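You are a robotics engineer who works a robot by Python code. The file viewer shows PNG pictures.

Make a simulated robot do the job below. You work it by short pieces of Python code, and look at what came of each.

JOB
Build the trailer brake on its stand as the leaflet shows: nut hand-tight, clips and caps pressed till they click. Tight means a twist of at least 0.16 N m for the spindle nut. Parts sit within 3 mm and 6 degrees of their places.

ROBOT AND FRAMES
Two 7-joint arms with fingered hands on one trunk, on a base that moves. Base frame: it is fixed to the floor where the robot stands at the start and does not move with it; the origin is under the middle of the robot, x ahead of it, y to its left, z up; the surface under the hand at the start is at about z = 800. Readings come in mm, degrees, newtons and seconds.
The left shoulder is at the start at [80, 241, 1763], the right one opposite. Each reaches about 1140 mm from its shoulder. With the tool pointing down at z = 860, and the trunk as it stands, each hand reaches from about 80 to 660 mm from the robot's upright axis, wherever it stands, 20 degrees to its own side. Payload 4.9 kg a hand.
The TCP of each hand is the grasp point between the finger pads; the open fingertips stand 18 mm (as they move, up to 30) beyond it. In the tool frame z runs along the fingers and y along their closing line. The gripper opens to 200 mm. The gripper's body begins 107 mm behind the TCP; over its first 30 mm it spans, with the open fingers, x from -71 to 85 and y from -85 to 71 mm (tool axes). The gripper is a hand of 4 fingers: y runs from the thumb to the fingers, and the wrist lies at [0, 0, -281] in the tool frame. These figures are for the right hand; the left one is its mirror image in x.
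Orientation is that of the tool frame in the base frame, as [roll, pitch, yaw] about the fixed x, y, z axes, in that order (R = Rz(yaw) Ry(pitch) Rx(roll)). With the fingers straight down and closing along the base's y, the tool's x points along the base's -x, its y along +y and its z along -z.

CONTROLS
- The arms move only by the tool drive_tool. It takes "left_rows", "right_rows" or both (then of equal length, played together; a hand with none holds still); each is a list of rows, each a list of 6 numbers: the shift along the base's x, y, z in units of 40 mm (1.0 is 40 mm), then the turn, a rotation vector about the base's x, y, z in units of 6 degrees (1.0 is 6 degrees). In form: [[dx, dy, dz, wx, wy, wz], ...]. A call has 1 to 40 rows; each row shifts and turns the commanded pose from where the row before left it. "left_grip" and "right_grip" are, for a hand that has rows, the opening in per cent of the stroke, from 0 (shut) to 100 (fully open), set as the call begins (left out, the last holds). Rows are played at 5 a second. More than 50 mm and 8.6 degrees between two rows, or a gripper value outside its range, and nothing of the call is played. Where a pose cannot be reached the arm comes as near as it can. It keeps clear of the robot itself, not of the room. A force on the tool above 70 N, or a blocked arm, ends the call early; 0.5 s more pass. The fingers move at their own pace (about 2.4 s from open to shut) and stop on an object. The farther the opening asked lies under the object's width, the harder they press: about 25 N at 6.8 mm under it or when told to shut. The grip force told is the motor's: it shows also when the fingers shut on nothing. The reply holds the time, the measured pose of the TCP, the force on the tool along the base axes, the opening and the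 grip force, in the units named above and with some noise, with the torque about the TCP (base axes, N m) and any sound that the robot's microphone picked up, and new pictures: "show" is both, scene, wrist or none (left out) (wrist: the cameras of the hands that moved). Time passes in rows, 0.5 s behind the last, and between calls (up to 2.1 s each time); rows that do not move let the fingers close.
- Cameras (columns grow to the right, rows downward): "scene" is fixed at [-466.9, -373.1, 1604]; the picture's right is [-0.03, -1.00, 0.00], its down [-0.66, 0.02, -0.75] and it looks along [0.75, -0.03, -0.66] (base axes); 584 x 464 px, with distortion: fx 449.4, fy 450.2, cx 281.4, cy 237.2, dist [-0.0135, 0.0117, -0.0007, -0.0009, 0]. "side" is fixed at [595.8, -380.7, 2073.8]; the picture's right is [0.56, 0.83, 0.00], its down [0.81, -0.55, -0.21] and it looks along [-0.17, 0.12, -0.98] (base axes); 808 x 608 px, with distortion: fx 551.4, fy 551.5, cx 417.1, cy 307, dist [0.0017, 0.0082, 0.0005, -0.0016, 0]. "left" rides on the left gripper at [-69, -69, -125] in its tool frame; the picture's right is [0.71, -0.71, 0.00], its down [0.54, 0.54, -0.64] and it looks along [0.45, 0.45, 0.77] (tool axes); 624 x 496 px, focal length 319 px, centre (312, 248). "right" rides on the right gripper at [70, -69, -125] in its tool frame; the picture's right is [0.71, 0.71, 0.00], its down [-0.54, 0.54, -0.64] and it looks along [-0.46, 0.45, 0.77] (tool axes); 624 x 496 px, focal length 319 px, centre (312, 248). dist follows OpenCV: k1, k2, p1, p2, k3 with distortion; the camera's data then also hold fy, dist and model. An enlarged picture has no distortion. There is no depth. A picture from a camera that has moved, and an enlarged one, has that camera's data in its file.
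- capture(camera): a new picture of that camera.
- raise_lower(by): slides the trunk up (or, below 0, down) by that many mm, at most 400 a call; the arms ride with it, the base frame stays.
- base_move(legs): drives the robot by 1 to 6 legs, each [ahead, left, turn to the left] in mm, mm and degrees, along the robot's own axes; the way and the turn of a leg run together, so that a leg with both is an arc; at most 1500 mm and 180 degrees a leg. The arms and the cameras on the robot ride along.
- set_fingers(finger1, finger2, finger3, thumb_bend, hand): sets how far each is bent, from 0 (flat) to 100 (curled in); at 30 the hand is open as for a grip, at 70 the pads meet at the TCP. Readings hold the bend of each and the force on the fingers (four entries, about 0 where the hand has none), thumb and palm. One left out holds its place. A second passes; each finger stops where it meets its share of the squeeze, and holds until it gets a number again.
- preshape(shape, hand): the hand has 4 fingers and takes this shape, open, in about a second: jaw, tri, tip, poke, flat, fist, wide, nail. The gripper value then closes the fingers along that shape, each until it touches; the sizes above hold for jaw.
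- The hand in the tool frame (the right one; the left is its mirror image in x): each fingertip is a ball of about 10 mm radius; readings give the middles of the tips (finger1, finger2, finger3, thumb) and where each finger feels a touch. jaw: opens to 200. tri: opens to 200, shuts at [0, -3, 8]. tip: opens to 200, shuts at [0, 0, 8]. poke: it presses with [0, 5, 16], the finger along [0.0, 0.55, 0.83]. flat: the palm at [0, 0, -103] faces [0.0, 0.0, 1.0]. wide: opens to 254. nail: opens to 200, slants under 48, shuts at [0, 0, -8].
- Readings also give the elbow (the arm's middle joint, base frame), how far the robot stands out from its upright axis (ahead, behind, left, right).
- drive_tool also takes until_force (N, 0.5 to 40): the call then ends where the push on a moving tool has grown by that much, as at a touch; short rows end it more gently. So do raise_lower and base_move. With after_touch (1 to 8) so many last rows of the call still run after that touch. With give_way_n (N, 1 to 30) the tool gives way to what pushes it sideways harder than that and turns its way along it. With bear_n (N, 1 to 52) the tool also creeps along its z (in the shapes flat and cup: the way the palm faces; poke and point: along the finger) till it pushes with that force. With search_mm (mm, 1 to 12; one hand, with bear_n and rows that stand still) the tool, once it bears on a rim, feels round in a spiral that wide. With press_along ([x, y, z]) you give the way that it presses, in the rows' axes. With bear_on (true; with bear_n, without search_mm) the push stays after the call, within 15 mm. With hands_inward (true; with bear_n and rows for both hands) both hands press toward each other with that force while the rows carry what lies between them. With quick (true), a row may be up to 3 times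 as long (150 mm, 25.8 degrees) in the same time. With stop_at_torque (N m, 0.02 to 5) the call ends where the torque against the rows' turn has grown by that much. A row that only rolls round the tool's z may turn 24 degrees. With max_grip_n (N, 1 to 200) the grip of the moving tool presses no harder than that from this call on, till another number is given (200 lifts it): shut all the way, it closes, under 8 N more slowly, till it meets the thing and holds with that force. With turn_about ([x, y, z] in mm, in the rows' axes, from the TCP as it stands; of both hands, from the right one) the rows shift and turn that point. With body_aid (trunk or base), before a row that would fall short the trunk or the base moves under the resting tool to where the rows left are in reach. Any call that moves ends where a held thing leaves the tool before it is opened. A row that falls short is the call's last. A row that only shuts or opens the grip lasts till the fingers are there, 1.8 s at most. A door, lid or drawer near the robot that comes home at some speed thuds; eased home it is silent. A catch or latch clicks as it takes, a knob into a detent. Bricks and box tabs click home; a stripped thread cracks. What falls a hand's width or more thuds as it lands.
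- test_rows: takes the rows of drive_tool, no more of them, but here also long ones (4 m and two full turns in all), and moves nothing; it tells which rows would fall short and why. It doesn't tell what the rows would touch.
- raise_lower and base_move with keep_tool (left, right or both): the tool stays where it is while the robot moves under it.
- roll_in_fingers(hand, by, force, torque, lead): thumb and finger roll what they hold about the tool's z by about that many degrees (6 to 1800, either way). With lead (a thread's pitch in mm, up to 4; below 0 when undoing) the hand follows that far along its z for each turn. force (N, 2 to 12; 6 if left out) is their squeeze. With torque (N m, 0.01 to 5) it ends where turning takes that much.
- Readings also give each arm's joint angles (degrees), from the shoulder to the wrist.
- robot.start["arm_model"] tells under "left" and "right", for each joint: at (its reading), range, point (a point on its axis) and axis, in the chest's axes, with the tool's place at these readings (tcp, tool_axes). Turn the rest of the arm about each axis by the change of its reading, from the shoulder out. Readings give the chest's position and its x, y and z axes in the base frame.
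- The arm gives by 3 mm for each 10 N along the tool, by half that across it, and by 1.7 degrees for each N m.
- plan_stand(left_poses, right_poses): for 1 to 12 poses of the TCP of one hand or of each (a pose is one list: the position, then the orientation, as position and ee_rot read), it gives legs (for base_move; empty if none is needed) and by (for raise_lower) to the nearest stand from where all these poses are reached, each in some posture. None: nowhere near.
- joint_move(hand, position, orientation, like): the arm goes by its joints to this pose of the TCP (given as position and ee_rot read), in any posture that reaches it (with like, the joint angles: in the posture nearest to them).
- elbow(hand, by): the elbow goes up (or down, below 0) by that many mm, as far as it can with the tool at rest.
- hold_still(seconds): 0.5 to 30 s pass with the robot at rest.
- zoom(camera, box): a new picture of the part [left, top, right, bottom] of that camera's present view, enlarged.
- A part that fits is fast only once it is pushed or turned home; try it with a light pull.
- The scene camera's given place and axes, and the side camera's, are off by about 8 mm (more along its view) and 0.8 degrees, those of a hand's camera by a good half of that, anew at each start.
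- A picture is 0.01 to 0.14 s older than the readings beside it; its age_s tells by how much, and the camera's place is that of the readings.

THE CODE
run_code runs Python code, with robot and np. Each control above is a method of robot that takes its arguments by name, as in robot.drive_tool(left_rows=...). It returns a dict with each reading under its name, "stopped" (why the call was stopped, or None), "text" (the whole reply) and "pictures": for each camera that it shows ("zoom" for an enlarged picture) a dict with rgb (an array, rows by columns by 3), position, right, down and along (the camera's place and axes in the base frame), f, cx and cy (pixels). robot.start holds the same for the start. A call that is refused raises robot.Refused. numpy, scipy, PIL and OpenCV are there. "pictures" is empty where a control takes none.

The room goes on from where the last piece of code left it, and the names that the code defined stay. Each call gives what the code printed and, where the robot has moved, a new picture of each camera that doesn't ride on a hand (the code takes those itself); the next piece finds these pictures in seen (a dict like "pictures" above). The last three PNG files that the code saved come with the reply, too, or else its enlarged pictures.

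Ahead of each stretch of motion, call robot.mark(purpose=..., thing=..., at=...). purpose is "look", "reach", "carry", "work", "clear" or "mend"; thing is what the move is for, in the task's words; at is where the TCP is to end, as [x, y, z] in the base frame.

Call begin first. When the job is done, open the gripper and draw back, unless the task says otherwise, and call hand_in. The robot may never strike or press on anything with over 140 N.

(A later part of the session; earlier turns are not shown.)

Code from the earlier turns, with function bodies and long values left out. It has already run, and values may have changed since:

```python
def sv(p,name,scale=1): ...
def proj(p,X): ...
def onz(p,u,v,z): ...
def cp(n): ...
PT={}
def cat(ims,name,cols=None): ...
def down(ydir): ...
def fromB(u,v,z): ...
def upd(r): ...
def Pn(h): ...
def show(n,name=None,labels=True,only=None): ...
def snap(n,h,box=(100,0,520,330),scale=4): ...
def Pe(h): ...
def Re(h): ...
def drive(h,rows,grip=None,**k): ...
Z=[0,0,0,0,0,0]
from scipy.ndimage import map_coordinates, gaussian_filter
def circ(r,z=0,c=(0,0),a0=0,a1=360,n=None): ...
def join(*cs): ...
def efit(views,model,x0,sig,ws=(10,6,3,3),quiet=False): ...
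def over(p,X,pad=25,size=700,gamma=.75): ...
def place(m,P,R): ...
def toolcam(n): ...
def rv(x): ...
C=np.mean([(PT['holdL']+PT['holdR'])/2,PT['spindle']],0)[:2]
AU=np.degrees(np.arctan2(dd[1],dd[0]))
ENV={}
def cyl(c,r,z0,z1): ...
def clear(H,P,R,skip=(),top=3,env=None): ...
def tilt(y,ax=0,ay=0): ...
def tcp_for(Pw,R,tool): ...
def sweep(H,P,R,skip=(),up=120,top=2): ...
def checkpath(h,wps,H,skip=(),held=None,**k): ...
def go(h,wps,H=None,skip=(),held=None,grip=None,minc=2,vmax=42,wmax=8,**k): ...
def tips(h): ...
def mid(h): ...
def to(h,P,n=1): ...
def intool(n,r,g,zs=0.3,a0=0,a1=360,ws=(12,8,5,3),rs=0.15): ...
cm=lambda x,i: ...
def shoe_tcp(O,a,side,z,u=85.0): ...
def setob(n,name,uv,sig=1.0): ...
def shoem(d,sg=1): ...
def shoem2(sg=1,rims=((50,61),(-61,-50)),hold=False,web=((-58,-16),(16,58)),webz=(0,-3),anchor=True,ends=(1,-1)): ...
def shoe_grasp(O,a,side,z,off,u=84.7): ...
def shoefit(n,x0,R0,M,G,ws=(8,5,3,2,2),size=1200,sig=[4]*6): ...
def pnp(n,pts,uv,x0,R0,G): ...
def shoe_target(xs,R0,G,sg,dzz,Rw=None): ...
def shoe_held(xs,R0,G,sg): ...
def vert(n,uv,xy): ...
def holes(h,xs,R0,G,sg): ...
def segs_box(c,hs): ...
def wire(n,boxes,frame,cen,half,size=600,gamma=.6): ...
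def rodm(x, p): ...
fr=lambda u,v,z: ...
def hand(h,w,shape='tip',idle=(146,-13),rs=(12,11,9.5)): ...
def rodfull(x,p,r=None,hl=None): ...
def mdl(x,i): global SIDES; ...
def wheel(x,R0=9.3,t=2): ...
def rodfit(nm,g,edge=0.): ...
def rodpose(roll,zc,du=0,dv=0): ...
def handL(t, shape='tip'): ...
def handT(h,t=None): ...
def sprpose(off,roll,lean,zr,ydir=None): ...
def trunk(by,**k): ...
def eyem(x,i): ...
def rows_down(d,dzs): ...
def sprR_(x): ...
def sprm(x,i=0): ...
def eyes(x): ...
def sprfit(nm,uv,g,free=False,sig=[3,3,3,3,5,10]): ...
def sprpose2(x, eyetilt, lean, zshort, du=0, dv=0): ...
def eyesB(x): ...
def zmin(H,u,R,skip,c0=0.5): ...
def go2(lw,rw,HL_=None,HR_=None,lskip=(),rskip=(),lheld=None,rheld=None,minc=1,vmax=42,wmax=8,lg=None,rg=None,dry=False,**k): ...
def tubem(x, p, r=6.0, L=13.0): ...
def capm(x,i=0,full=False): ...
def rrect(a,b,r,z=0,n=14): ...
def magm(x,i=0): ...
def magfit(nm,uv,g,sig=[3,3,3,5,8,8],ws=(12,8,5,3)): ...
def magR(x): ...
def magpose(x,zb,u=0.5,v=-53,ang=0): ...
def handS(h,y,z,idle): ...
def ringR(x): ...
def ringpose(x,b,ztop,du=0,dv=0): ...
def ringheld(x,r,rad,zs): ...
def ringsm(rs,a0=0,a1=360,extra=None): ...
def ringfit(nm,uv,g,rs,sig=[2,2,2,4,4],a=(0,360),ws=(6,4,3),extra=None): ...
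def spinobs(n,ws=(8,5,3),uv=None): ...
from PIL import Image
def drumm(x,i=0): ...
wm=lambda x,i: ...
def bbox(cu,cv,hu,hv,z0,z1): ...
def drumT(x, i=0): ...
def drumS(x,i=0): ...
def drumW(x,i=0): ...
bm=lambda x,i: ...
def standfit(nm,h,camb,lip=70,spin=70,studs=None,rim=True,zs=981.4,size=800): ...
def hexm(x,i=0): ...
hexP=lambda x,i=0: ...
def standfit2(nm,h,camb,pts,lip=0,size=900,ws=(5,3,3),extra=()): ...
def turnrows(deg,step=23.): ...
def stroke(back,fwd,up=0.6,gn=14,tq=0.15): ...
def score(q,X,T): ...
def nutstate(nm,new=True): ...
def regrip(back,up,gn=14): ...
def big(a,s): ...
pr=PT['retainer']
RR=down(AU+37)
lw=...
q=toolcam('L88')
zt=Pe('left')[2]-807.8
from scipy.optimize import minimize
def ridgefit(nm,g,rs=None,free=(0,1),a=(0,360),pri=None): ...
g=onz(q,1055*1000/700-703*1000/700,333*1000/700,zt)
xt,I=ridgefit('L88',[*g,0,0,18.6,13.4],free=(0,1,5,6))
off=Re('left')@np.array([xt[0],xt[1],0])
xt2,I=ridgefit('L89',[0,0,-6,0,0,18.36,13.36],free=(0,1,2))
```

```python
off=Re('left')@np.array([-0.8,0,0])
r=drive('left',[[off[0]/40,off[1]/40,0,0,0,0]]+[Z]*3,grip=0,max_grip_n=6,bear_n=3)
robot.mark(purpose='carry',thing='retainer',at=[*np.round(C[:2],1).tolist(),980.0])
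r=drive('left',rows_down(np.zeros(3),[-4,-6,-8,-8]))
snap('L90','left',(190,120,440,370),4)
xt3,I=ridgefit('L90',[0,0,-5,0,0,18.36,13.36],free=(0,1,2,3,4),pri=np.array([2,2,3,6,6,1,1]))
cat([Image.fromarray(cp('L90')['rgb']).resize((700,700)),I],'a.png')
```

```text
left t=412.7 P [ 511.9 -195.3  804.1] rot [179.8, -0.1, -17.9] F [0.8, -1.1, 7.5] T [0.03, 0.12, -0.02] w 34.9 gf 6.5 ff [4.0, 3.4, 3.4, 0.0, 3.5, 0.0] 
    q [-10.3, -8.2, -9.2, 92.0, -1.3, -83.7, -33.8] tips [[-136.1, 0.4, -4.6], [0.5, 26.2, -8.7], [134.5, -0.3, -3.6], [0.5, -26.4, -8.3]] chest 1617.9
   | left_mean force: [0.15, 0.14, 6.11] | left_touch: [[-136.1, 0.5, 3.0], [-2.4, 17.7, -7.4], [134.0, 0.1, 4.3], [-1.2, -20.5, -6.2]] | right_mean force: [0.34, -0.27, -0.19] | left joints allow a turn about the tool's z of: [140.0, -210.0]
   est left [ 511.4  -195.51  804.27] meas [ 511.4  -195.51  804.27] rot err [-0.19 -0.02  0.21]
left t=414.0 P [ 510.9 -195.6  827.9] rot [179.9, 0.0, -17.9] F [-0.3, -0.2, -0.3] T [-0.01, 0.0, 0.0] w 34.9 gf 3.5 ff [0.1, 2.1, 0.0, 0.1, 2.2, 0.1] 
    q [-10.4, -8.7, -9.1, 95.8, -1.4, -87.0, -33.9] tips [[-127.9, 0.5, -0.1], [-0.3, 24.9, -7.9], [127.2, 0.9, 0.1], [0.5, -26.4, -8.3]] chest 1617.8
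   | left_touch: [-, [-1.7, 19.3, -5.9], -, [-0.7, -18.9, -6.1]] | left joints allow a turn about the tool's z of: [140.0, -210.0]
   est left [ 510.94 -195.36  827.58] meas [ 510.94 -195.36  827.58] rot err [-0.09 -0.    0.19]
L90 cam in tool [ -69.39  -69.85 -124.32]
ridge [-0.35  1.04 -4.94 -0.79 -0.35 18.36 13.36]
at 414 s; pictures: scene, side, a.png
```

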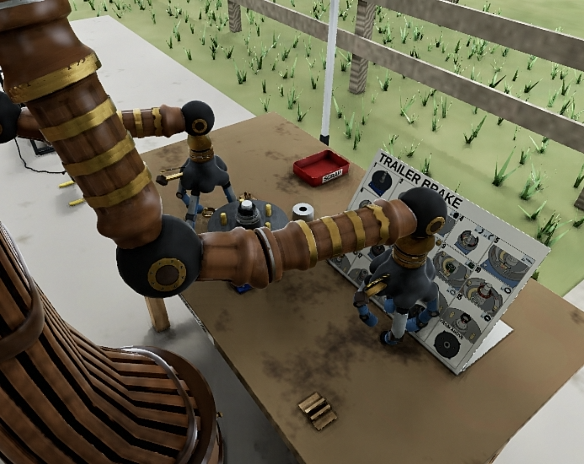

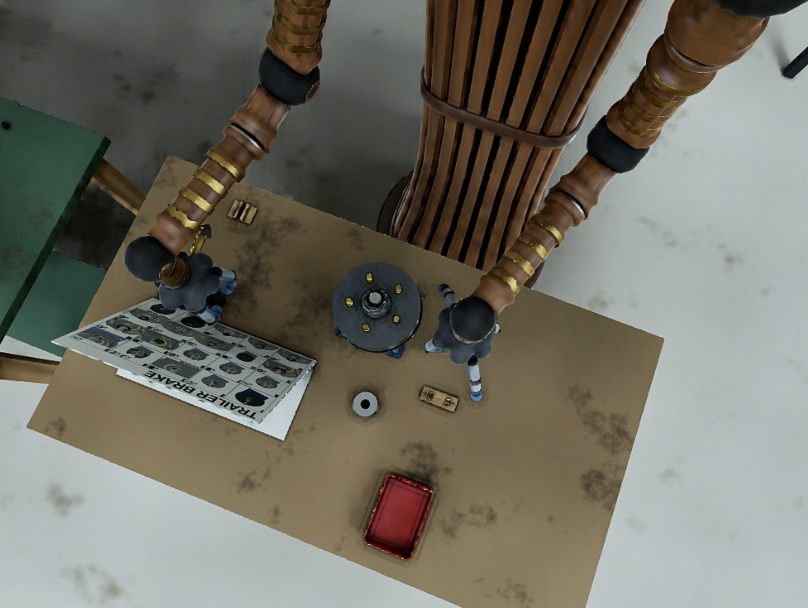

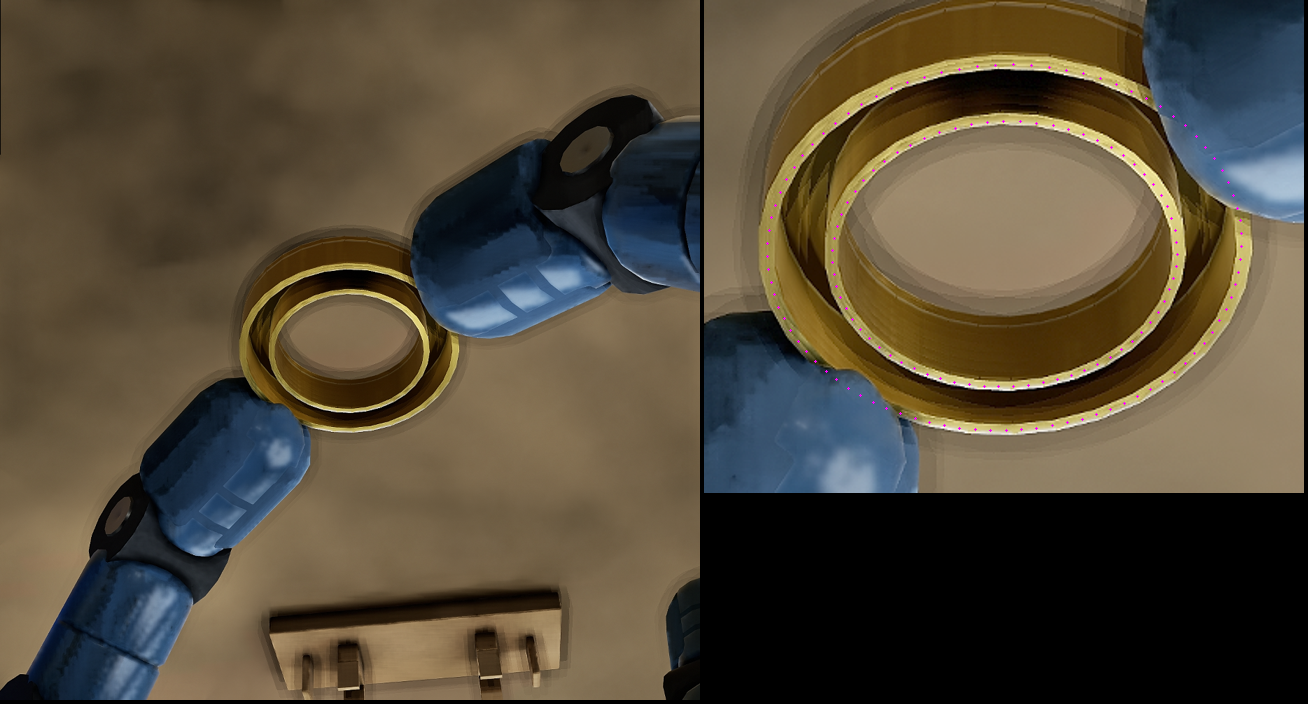

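```python
ENV.pop('retainer'); rT=np.array([-1.0,0.3,-6.2]); held=ringheld([*rT,0,0],17,2,(2,6.4))
PR=np.array([*C[:2],0])-(RR@rT)*[1,1,0]
lw=[(np.array([*Pe('left')[:2],930.]),None),(fromB(-130,-3,1010),None),(PR+[0,0,1010],RR)]
r=go('left',lw,handT('left'),held=held,minc=8,vmax=30)
snap('L91','left',(160,60,470,380),4)
xt4,I=ridgefit('L91',[*rT,0,0,18.36,13.36],free=(0,1,2,3,4),pri=np.array([2,2,1,6,6,1,1]))
show('L91','a.png',only=['spindle']); I.save('b.png')
```

```text
path 14 rows [(20.5, 'table', 'b', 0), (25.6, 'spindle', 'f2n', 11), (30.9, 'plate', 'f2', 0), (35.4, 'drum', 'f2', 0)]
left t=417.3 P [ 351.8 -312.8 1010.5] rot [-180.0, -0.1, -17.9] F [0.2, 0.1, -0.6] T [0.0, -0.02, 0.0] w 32.1 gf 2.7 ff [0.0, 2.8, 0.0, 0.0, 2.7, 0.0] 
    q [-22.6, 7.3, -22.5, 104.6, 2.9, -111.3, -7.4] tips [[-123.7, 0.5, 1.8], [0.1, 25.4, -6.8], [124.5, 0.2, 1.8], [-0.5, -26.5, -7.9]] chest 1617.9
   | left_touch: [-, [-1.8, 19.1, -5.1], -, [-0.8, -18.8, -5.4]] | left joints allow a turn about the tool's z of: [170.0, -180.0]
   est left [ 352.31 -312.62 1009.84] meas [ 352.19 -312.96 1009.77] rot err [ 0.01 -0.12  0.24]
L91 cam in tool [ -68.52  -69.01 -123.62]
ridge [-1.17  0.56 -5.14  0.23 -1.03 18.36 13.36]
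at 417 s; pictures: scene, side, a.png, b.png
```

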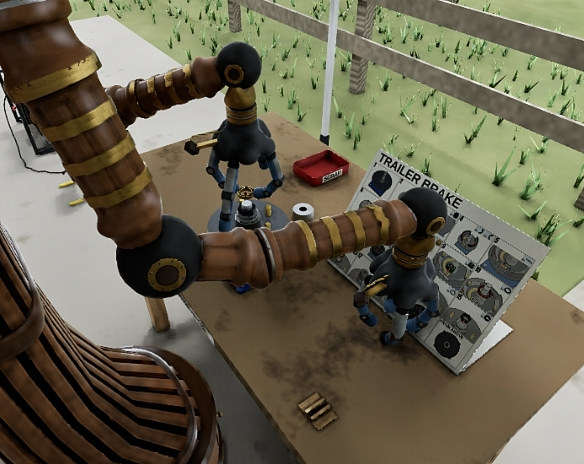

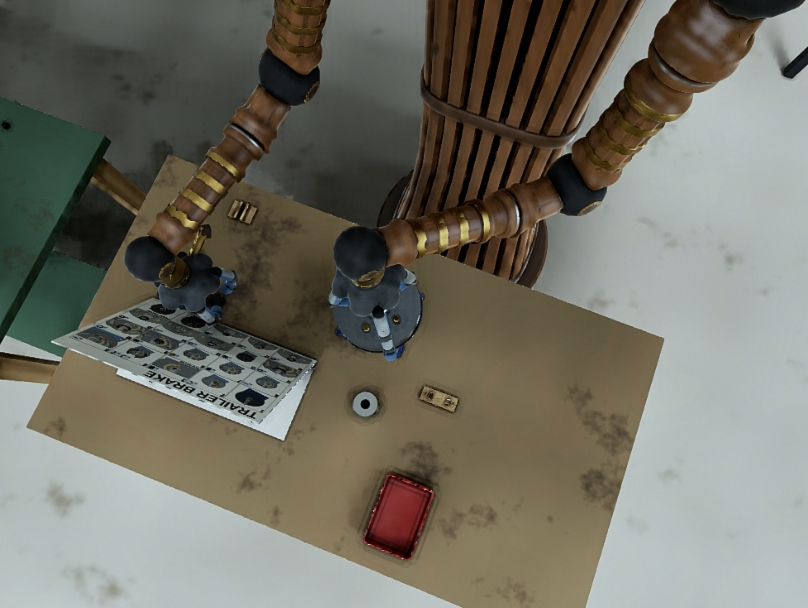

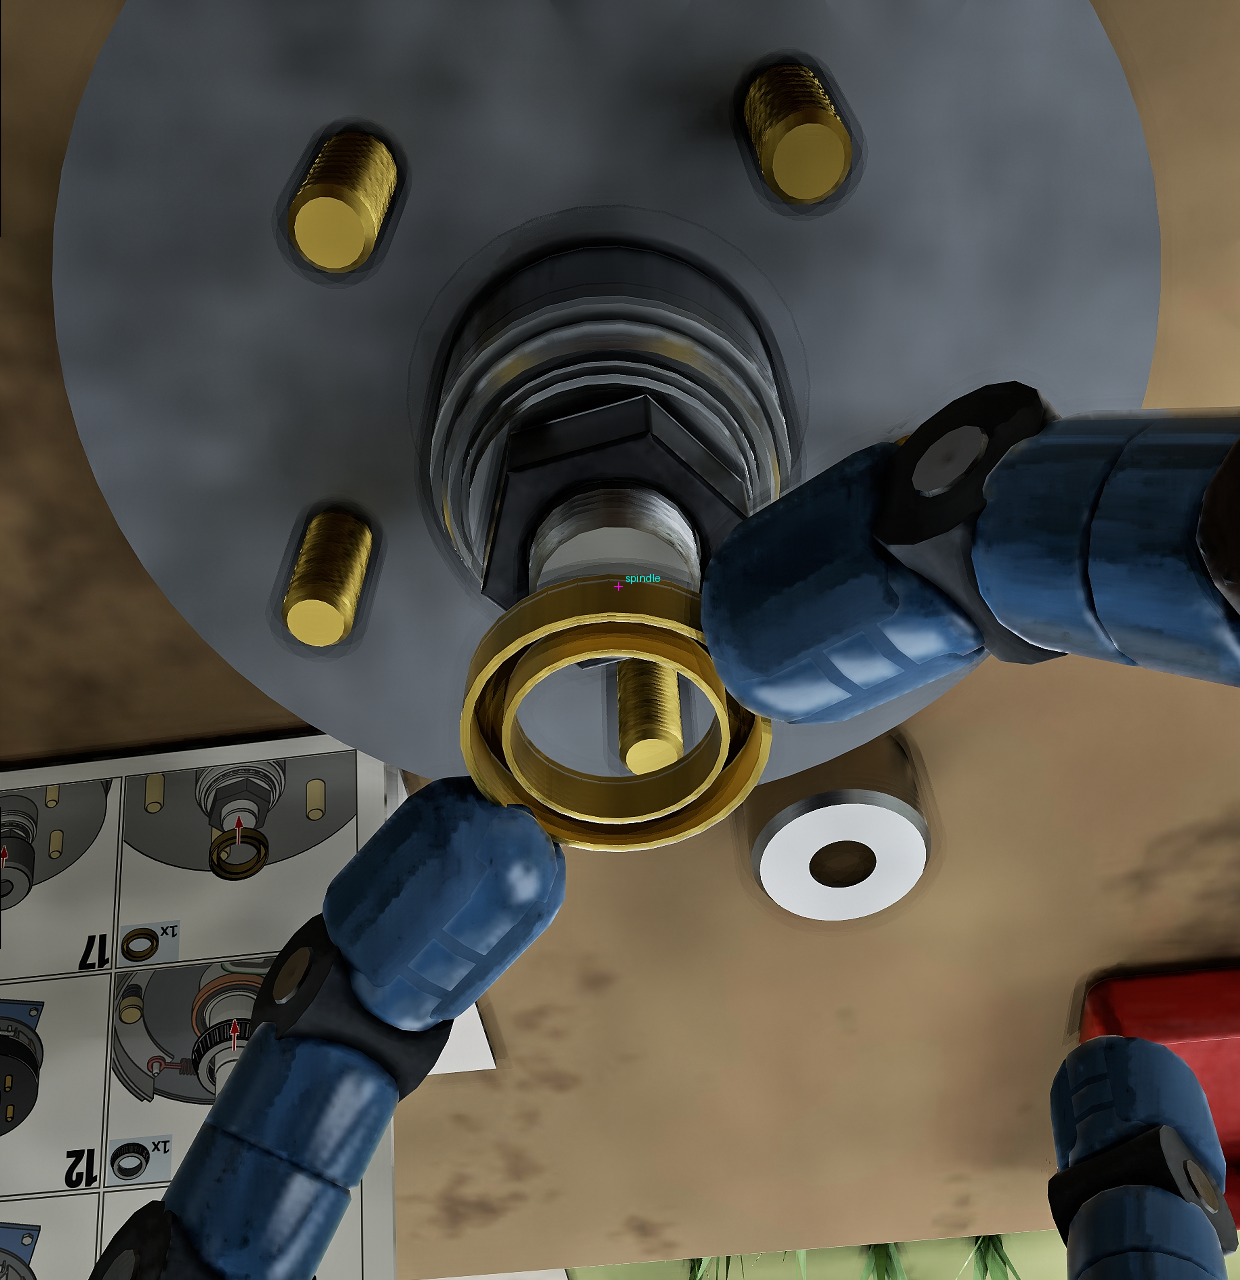

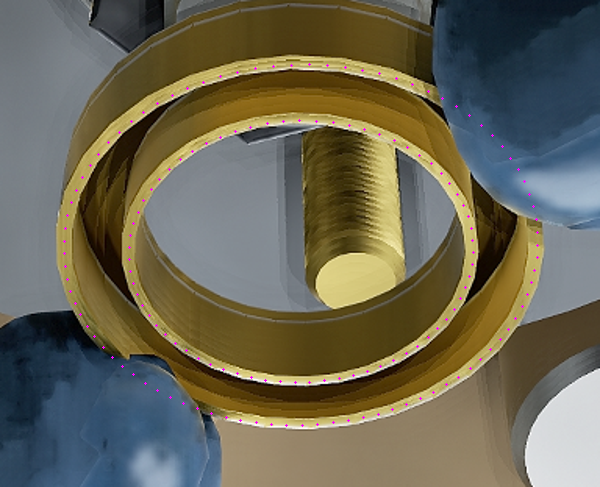

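```python
xd_,I=standfit2('L91','left',-98,{306:(329,232),234:(809,160),18:(317,622),90:(651,756)},lip=0,extra=[(11.02,981.4)],size=1000,ws=(5,3,3)); I.save('a.png')
R=Re('left'); q=toolcam('L91')
s_=efit([q],lambda y,i:tuple(a@R for a in circ(11.02,xd_[2]+59.7,y,a0=AU-98-70,a1=AU-98+70,n=40)),xd_[:2],[2,2],ws=(8,5,3))
rel=R@np.array([-1.3,0.35,-5.5]); d=np.array([*(s_-rel[:2]),0]); gap=-(xd_[2]+59.7)-3.0
print('ret',rel,'corr',d,'gap',gap,'kin',np.array([*C[:2],981.4])-Pe('left'))
```

```text
pts [ -0.37  -1.89 -88.38  -0.02] [ 0.7 -0.3 -0.8  0.1 -0.9 -0.7  1.2  1.   0.2 -1.3 -0.2 -0. ]
fit [ -0.4   -1.99 -88.03  -0.08] med res 0.19
fit [-0.78 -0.71] med res 0.22
ret [-1.34  0.07  5.5 ] corr [ 0.56 -0.78  0.  ] gap 25.328805060624504 kin [ -0.82   0.7  -28.44]
at 417 s; pictures: a.png
```

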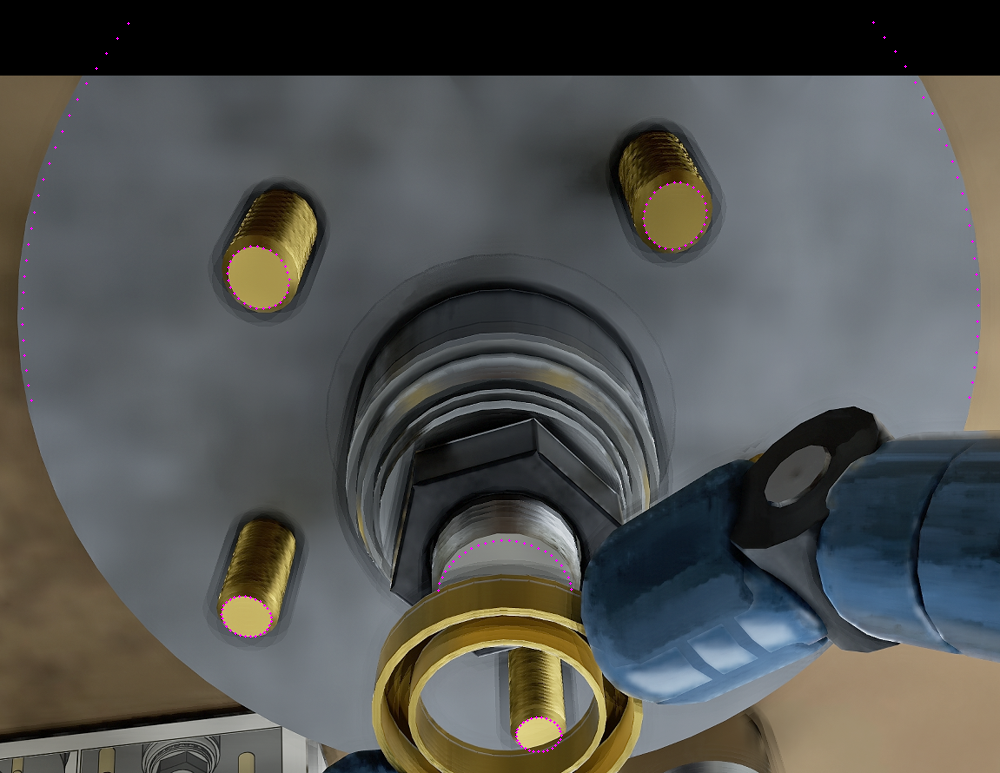

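```python
r=drive('left',rows_down(np.array([0.55,-0.75,0]),[8,8,5,2]),until_force=1.5)
snap('L92','left',(220,150,400,320),6)
xt5,I=ridgefit('L92',[*xt4[:3],0,0,18.36,13.36],free=(0,1,2,3,4),pri=np.array([2,2,1,6,6,1,1]))
q=toolcam('L92'); zs=Pe('left')[2]-981.4
xs_=efit([q],lambda x,i:circ(11.02,x[2],x[:2],a0=-10,a1=100,n=50),[-1.3,.3,zs],[2,2,.3],ws=(14,8,4,3))
over(q,np.vstack([circ(11.02,xs_[2],xs_[:2])[0]]),pad=250,size=1000).save('a.png')
```

```text
left t=418.7 P [ 352.9 -313.6  987.6] rot [179.9, 0.0, -17.9] F [-0.8, 0.0, -0.1] T [0.03, 0.02, 0.02] w 31.9 gf 3.5 ff [0.0, 2.8, 0.1, 0.0, 2.8, 0.0] 
    q [-22.4, 6.6, -22.4, 102.2, 2.6, -108.2, -7.9] tips [[-132.3, 0.2, -1.9], [0.1, 25.4, -6.8], [130.6, 0.2, -2.4], [-0.5, -26.5, -7.9]] chest 1617.9
   | left_touch: [-, [-1.3, 18.5, -4.6], -, [-1.3, -18.9, -4.8]] | left joints allow a turn about the tool's z of: [160.0, -180.0]
   est left [ 352.81 -313.59  987.17] meas [ 352.75 -313.92  987.64] rot err [-0.06 -0.01  0.22]
L92 cam in tool [ -69.47  -68.45 -125.12]
ridge [-0.67  0.99 -4.49  0.94  0.05 18.36 13.36]
fit [-1.68  1.15  5.76] med res 0.22
at 419 s; pictures: scene, side, a.png
```

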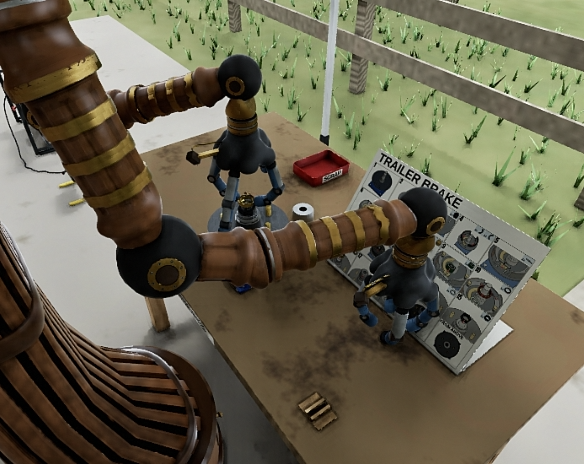

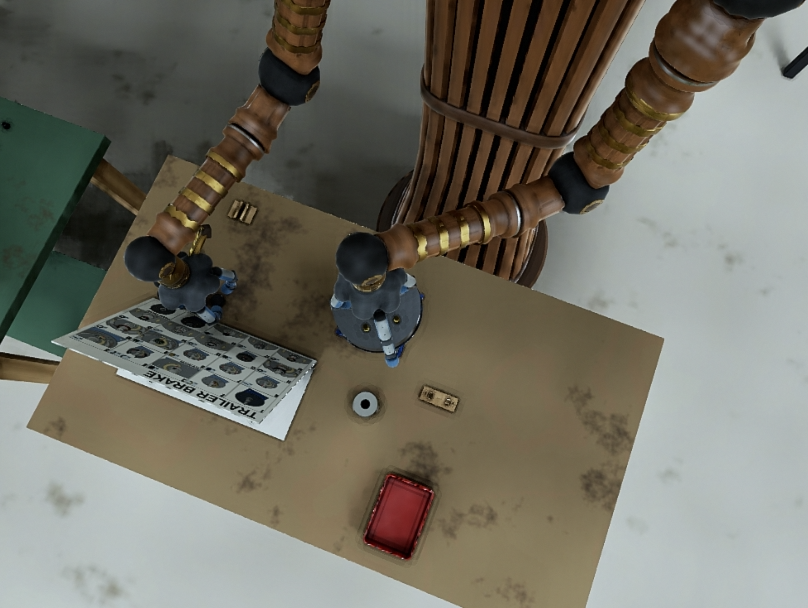

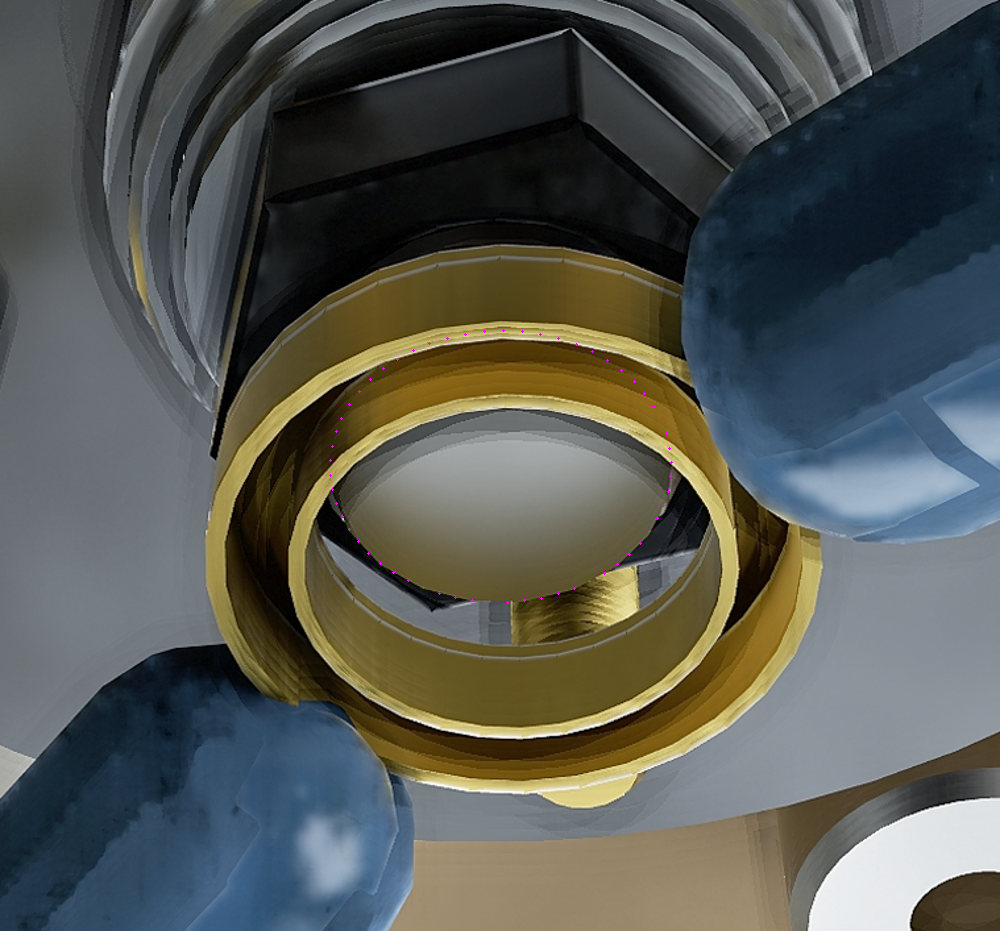

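```python
z0=Pe('left')[2]
r=drive('left',rows_down(Re('left')@np.array([-0.6,0.4,0]),[1,2,2,2,2,2,2]),until_force=2)
print('went',z0-Pn('left')[2])
snap('L93','left',(220,150,400,320),6)
xt6,I=ridgefit('L93',[*xt5[:3],0,0,18.36,13.36],free=(0,1,2,3,4),pri=np.array([2,2,2,6,6,1,1]))
q=toolcam('L93'); zs=Pe('left')[2]-981.4
xs_=efit([q],lambda x,i:circ(11.02,x[2],x[:2],n=50),[-1,.8,zs],[1,1,2],ws=(14,8,4,3))
over(q,np.vstack([circ(11.02,xs_[2],xs_[:2])[0]]),pad=250,size=1000).save('a.png')
```

```text
left t=420.7 P [ 353.6 -314.1  977. ] rot [179.9, 0.0, -17.9] F [0.5, 1.1, -0.3] T [0.02, 0.01, 0.04] w 32.0 gf 3.6 ff [0.0, 2.0, 0.0, 0.0, 3.3, 0.0] 
    q [-22.4, 6.3, -22.4, 101.0, 2.5, -106.7, -7.9] tips [[-132.3, 0.2, -1.9], [-0.5, 25.5, -8.2], [130.6, 0.2, -2.4], [0.0, -27.0, -8.5]] chest 1617.8
STOPPED stopped in row 7 (left hand): the force on the tool changed by as much as was asked; the commanded pose now lies on the row's line, as far along as the tool got
   | left_touch: [-, [-3.3, 18.1, -4.3], -, [-2.1, -19.9, -4.6]] | left joints allow a turn about the tool's z of: [160.0, -180.0] | heard: snap | stopped in row 7 (left hand): the force on the tool changed by as much as was asked; the commanded pose now lies on the row's line, as far along as the tool got
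   est left [ 353.25 -313.26  976.03] meas [ 353.25 -313.26  976.03] rot err [-0.01  0.03  0.2 ]
went 10.173453334845021
L93 cam in tool [ -70.31  -70.39 -123.32]
ridge [-1.    0.15 -3.85  0.03 -0.24 18.36 13.36]
fit [-1.39 -0.03 -5.31] med res 0.25
at 421 s; pictures: scene, side, a.png
```

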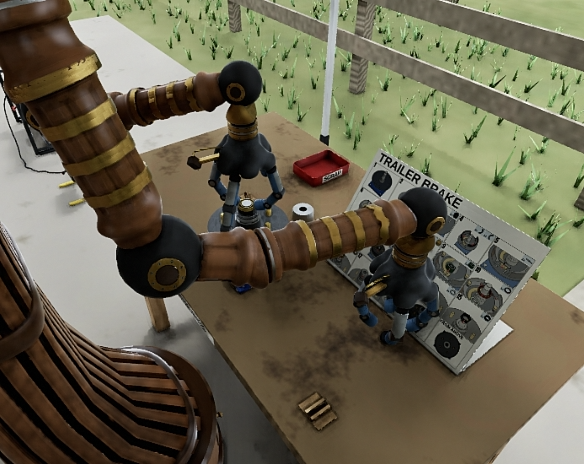

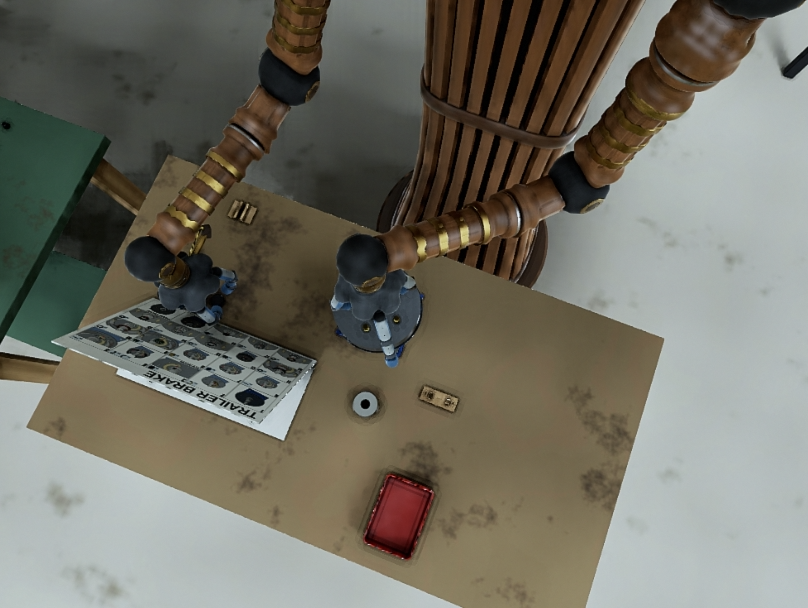

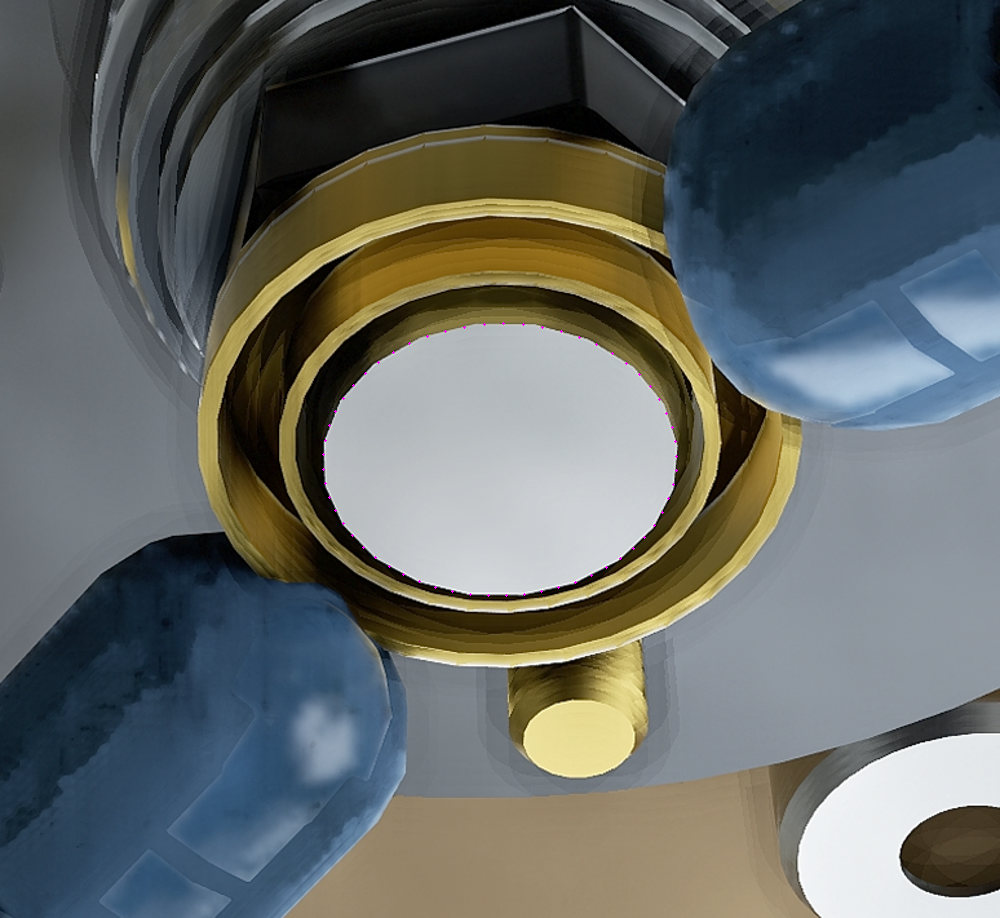

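```python
robot.mark(purpose='work',thing='retainer',at=np.round(Pe('left')+[0,0,1.5],1).tolist())
r=drive('left',rows_down(np.zeros(3),[-0.8,-0.8]),until_force=2)
snap('L94','left',(220,150,400,320),6)
xt7,I=ridgefit('L94',[*xt6[:3],0,0,18.36,13.36],free=(0,1,2,3,4),pri=np.array([2,2,2,6,6,1,1]))
q=toolcam('L94')
xs2=efit([q],lambda x,i:circ(11.02,x[2],x[:2],n=50),xs_+[0,0,1],[1,1,2],ws=(14,8,4,3))
print('ring-spindle px',proj(toolcam('L93'),xt6[:3])-proj(toolcam('L93'),xs_),proj(q,xt7[:3])-proj(q,xs2))
over(q,np.vstack([circ(11.02,xs2[2],xs2[:2])[0]]),pad=250,size=700).save('a.png')
```

```text
left t=421.4 P [ 352.3 -313.5  977.6] rot [179.9, 0.0, -17.9] F [0.4, 0.5, 1.2] T [-0.01, -0.03, 0.0] w 31.7 gf 3.3 ff [0.1, 1.8, 0.0, 0.0, 2.6, 0.1] 
    q [-22.4, 6.3, -22.4, 101.1, 2.5, -106.8, -8.0] tips [[-132.3, 0.2, -1.9], [-0.5, 25.5, -8.2], [130.6, 0.2, -2.4], [0.5, -26.2, -8.3]] chest 1617.9
   | left_touch: [-, [-0.8, 17.4, -3.4], -, [-2.6, -19.9, -3.2]] | left joints allow a turn about the tool's z of: [160.0, -180.0]
   est left [ 353.03 -313.33  977.51] meas [ 352.74 -313.43  977.36] rot err [-0.05  0.01  0.24]
L94 cam in tool [ -68.54  -69.49 -124.62]
ridge [-1.06  0.31 -3.    0.23 -0.19 18.36 13.36]
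fit [-1.4   0.19 -4.37] med res 0.24
ring-spindle px [ 1.58 -7.72] [ 1.75 -7.62]
at 421 s; pictures: scene, side, a.png
```

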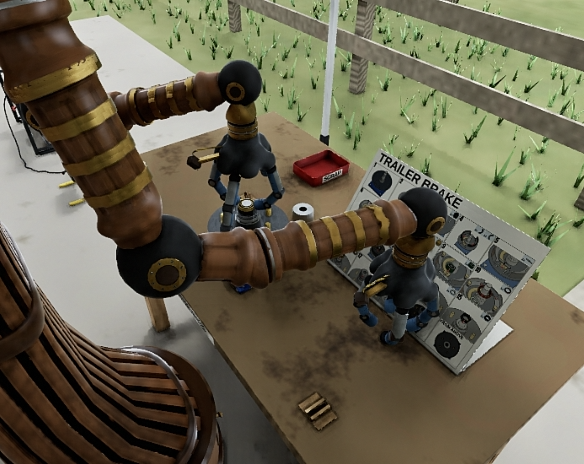

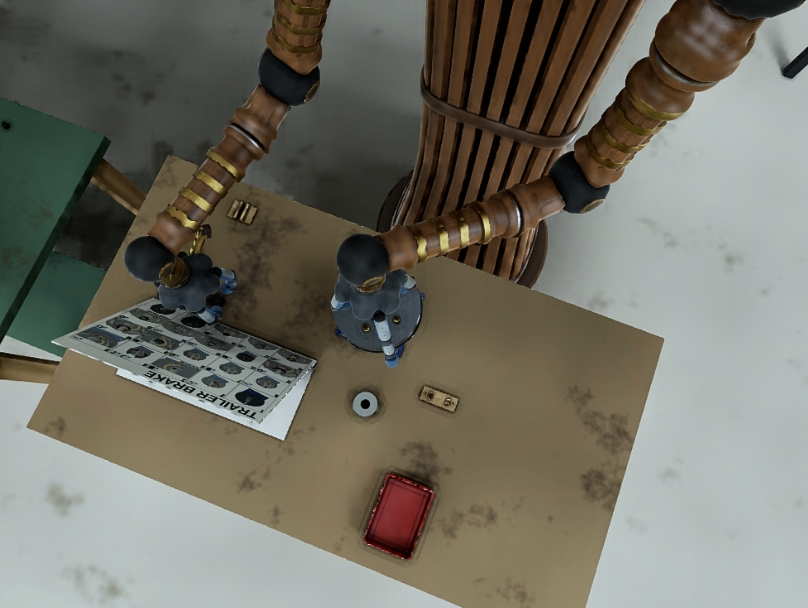

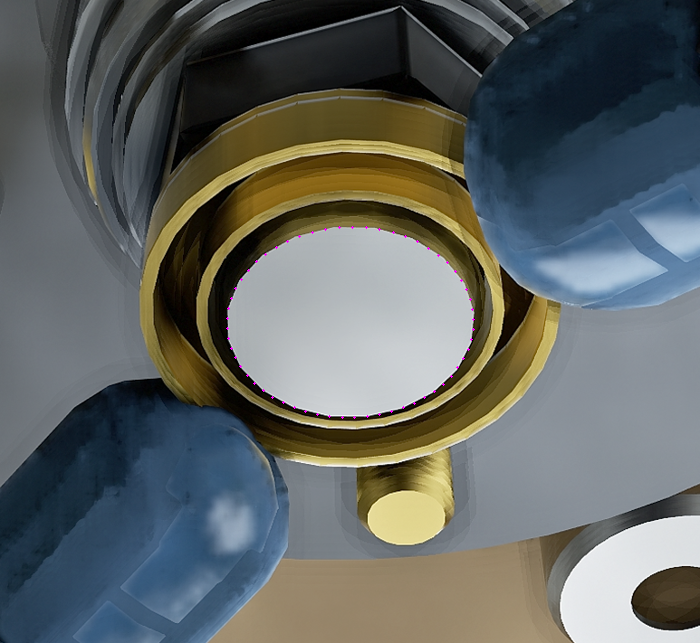

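```python
ENV['retainer']=cyl(C,19,971,980); pd=PT['dust']
RD=down(AU+45)
lw=[(np.array([*Pe('left')[:2],1020.]),None),(fromB(-40,165,1012),RD),(np.array([*pd[:2],950.]),None),(np.array([*pd[:2],872.]),None)]
c=[checkpath('left',lw[:k],hand('left',ww,'jaw')) for ww,k in ((200,2),(130,3),(74,4))]
print(clear(hand('left',74,'jaw'),np.array([*pd[:2],828.]),RD))
assert min(c)>5
robot.mark(purpose='clear',thing='retainer',at=[*np.round(C[:2],1).tolist(),1015.0])
r=upd(robot.preshape(shape='jaw',hand='left'))
snap('L95','left',(200,140,430,340),5)
robot.mark(purpose='reach',thing='dust cap',at=[*np.round(pd[:2],1).tolist(),872.0])
r=go('left',lw,hand('left',74,'jaw'),grip=37,minc=5,max_grip_n=200)
snap('L96','left',(170,80,460,360),4)
sv(cp('L95'),'b.png',.8); show('L96','a.png',only=['dust'])
```

```text
path 8 rows [(32.9, 'retainer', '-x', 4), (37.2, 'spindle', '-x', 4), (37.6, 'nut', '-x', 4), (39.8, 'drum', '-x', 0)]
path 9 rows [(14.0, 'drum', '-x', 0), (20.1, 'retainer', '-xn', 3), (23.3, 'spindle', '-xn', 3), (26.8, 'nut', '-xn', 3)]
path 11 rows [(10.9, 'drum', '-xn', 0), (12.3, 'retainer', '-xn', 2), (14.3, 'nut', '-x', 0), (14.4, 'spindle', '-xn', 2)]
[(7.7, 'dust', '-x'), (8.1, 'table', 'f2n'), (27.8, 'drum', 'cam')]
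L95 cam in tool [ -68.45  -69.52 -124.52]
path 11 rows [(10.9, 'drum', '-xn', 0), (12.3, 'retainer', '-xn', 2), (14.3, 'nut', '-x', 0), (14.4, 'spindle', '-xn', 2)]
left t=425.0 P [ 509.5 -453.3  873.3] rot [180.0, -0.1, -10.0] F [0.1, 0.9, 0.4] T [-0.01, 0.02, -0.03] w 74.2 gf 0.1 ff [0.0, 0.0, 0.0, 0.0, 0.0, 0.0] 
    q [-17.5, 25.8, -16.4, 59.8, 6.9, -84.6, -13.7] tips [[-43.8, -0.1, 6.8], [-0.2, 43.8, 7.9], [44.1, -0.3, 7.2], [0.1, -45.9, 6.5]] chest 1617.6
   | left joints allow a turn about the tool's z of: [170.0, -200.0]
   est left [ 509.7  -453.04  872.81] meas [ 509.38 -453.1   873.25] rot err [-0.01 -0.1   0.18]
L96 cam in tool [ -69.72  -69.51 -124.92]
at 425 s; pictures: scene, side, b.png, a.png
```

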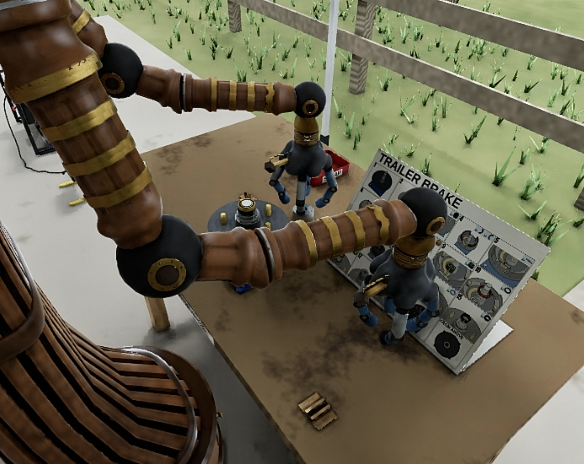

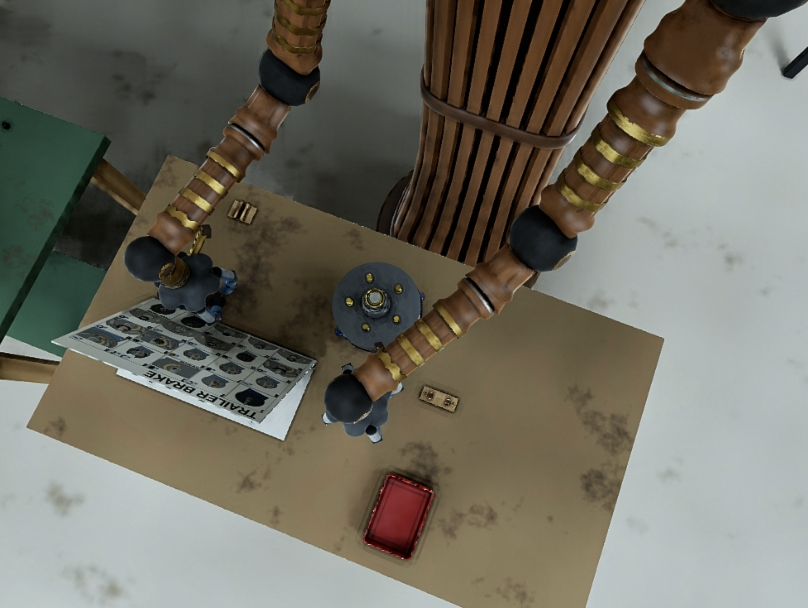

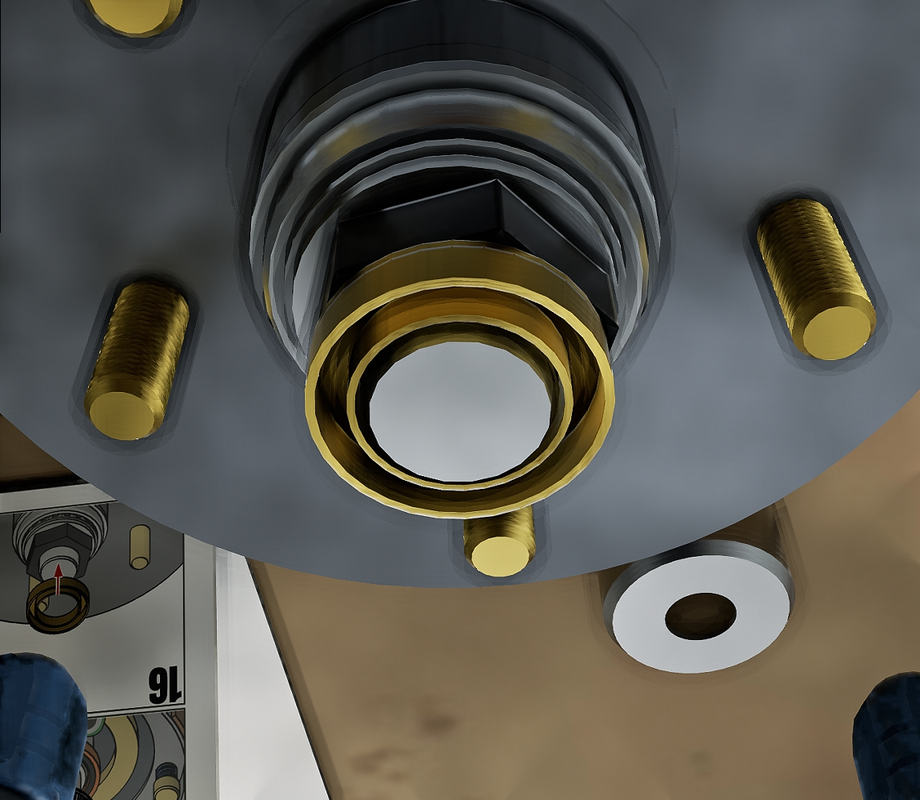

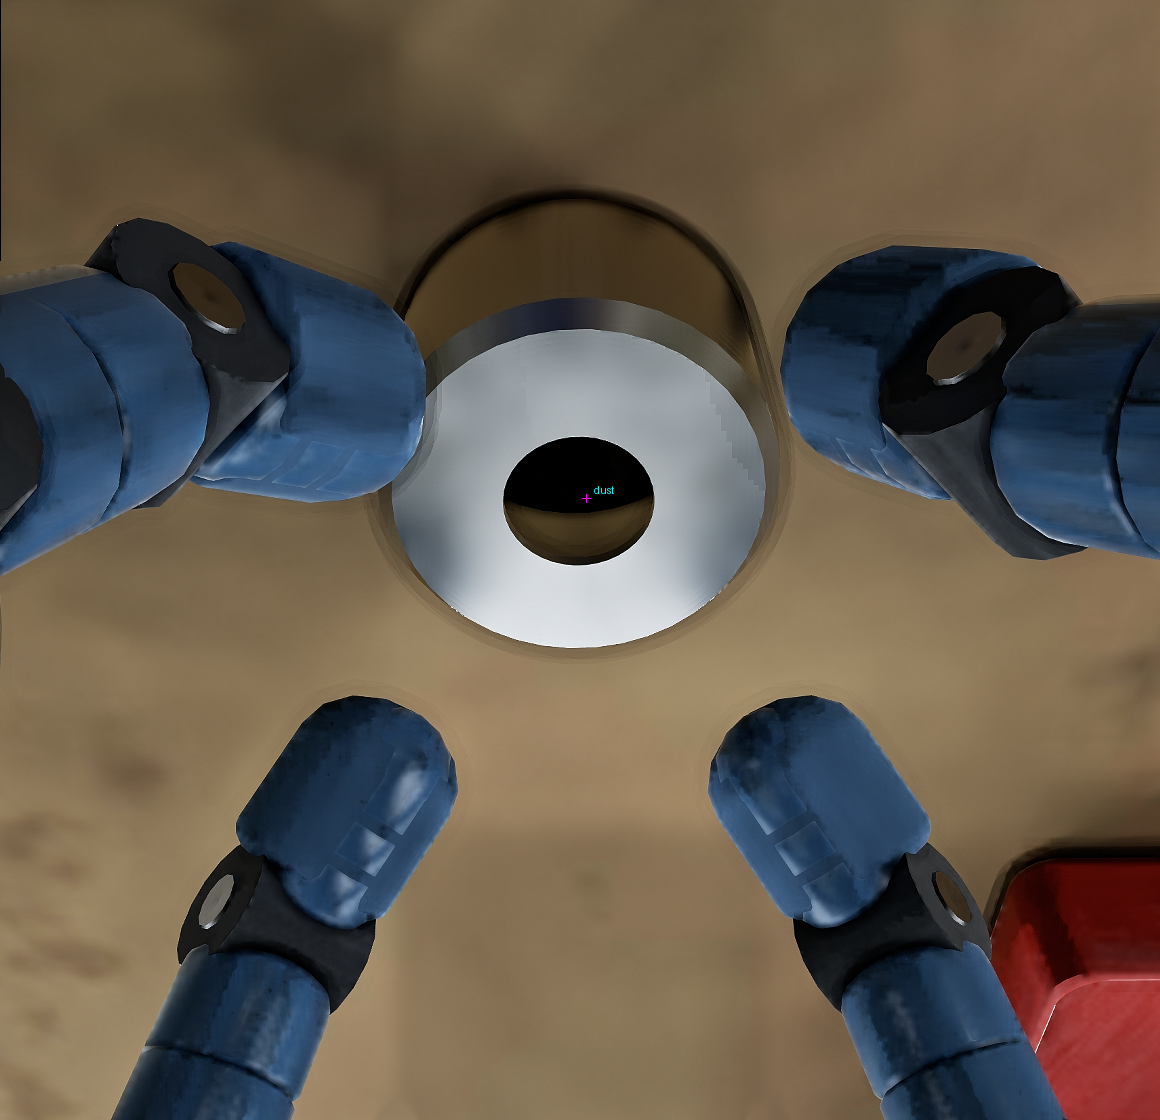

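```python
q=toolcam('L96'); zt=Pe('left')[2]-840.2; g=onz(q,578,499,zt)
xc=efit([q],ringsm([]),[*g,0,0,26.7,11],[2,2,.4,.2,.2,2,2],ws=(10,6,3)); print(Pe('left')+Re('left')@xc[:3])
xcb=efit([q],lambda x,i:circ(x[0],x[1],xc[:2],a0=175,a1=275,n=40),[29.5,zt+40.8],[1,.5],ws=(10,6,3))
xcc=efit([q],lambda x,i:circ(x[0],x[1],xc[:2],a0=200,a1=330,n=40),[29.3,zt+3],[1,2],ws=(10,6,3))
I=over(q,np.vstack([ringsm([])(xc)[0],circ(xcb[0],xcb[1],xc[:2],a0=175,a1=275)[0],circ(xcc[0],xcc[1],xc[:2],a0=200,a1=330)[0]]),size=600)
snap('R65','right',(250,140,360,240),6); qq=toolcam('R65'); print(Pe('right'))
J=Image.fromarray((255*np.clip(qq['rgb']/255*2.5,0,1)**.55).astype(np.uint8)).resize((1100,1000),Image.BICUBIC)
I.save('a.png'); J.save('b.png')
def bright(a,s): return Image.fromarray((255*np.clip(a/255*2,0,1)**.55).astype(np.uint8)).resize((int(a.shape[1]*s),int(a.shape[0]*s)),Image.BICUBIC)
cat([bright(cp('R61')['rgb'][980:1090,110:230],5),bright(cp('R56')['rgb'][980:1080,1020:1180],4),bright(cp('R64')['rgb'][780:1080,820:1080][::-1,::-1],2.2)],'c.png')
```

```text
fit [ 0.45  1.06 32.6  -0.04 -0.01 26.93 10.93] med res 0.03
[ 509.96 -454.16  840.22]
fit [29.24 73.26] med res 0.74
fit [29.58 36.44] med res 0.20
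R65 cam in tool [  71.03  -68.44 -124.85]
[ 109.17 -611.21  864.95]
at 425 s; pictures: a.png, b.png, c.png
```

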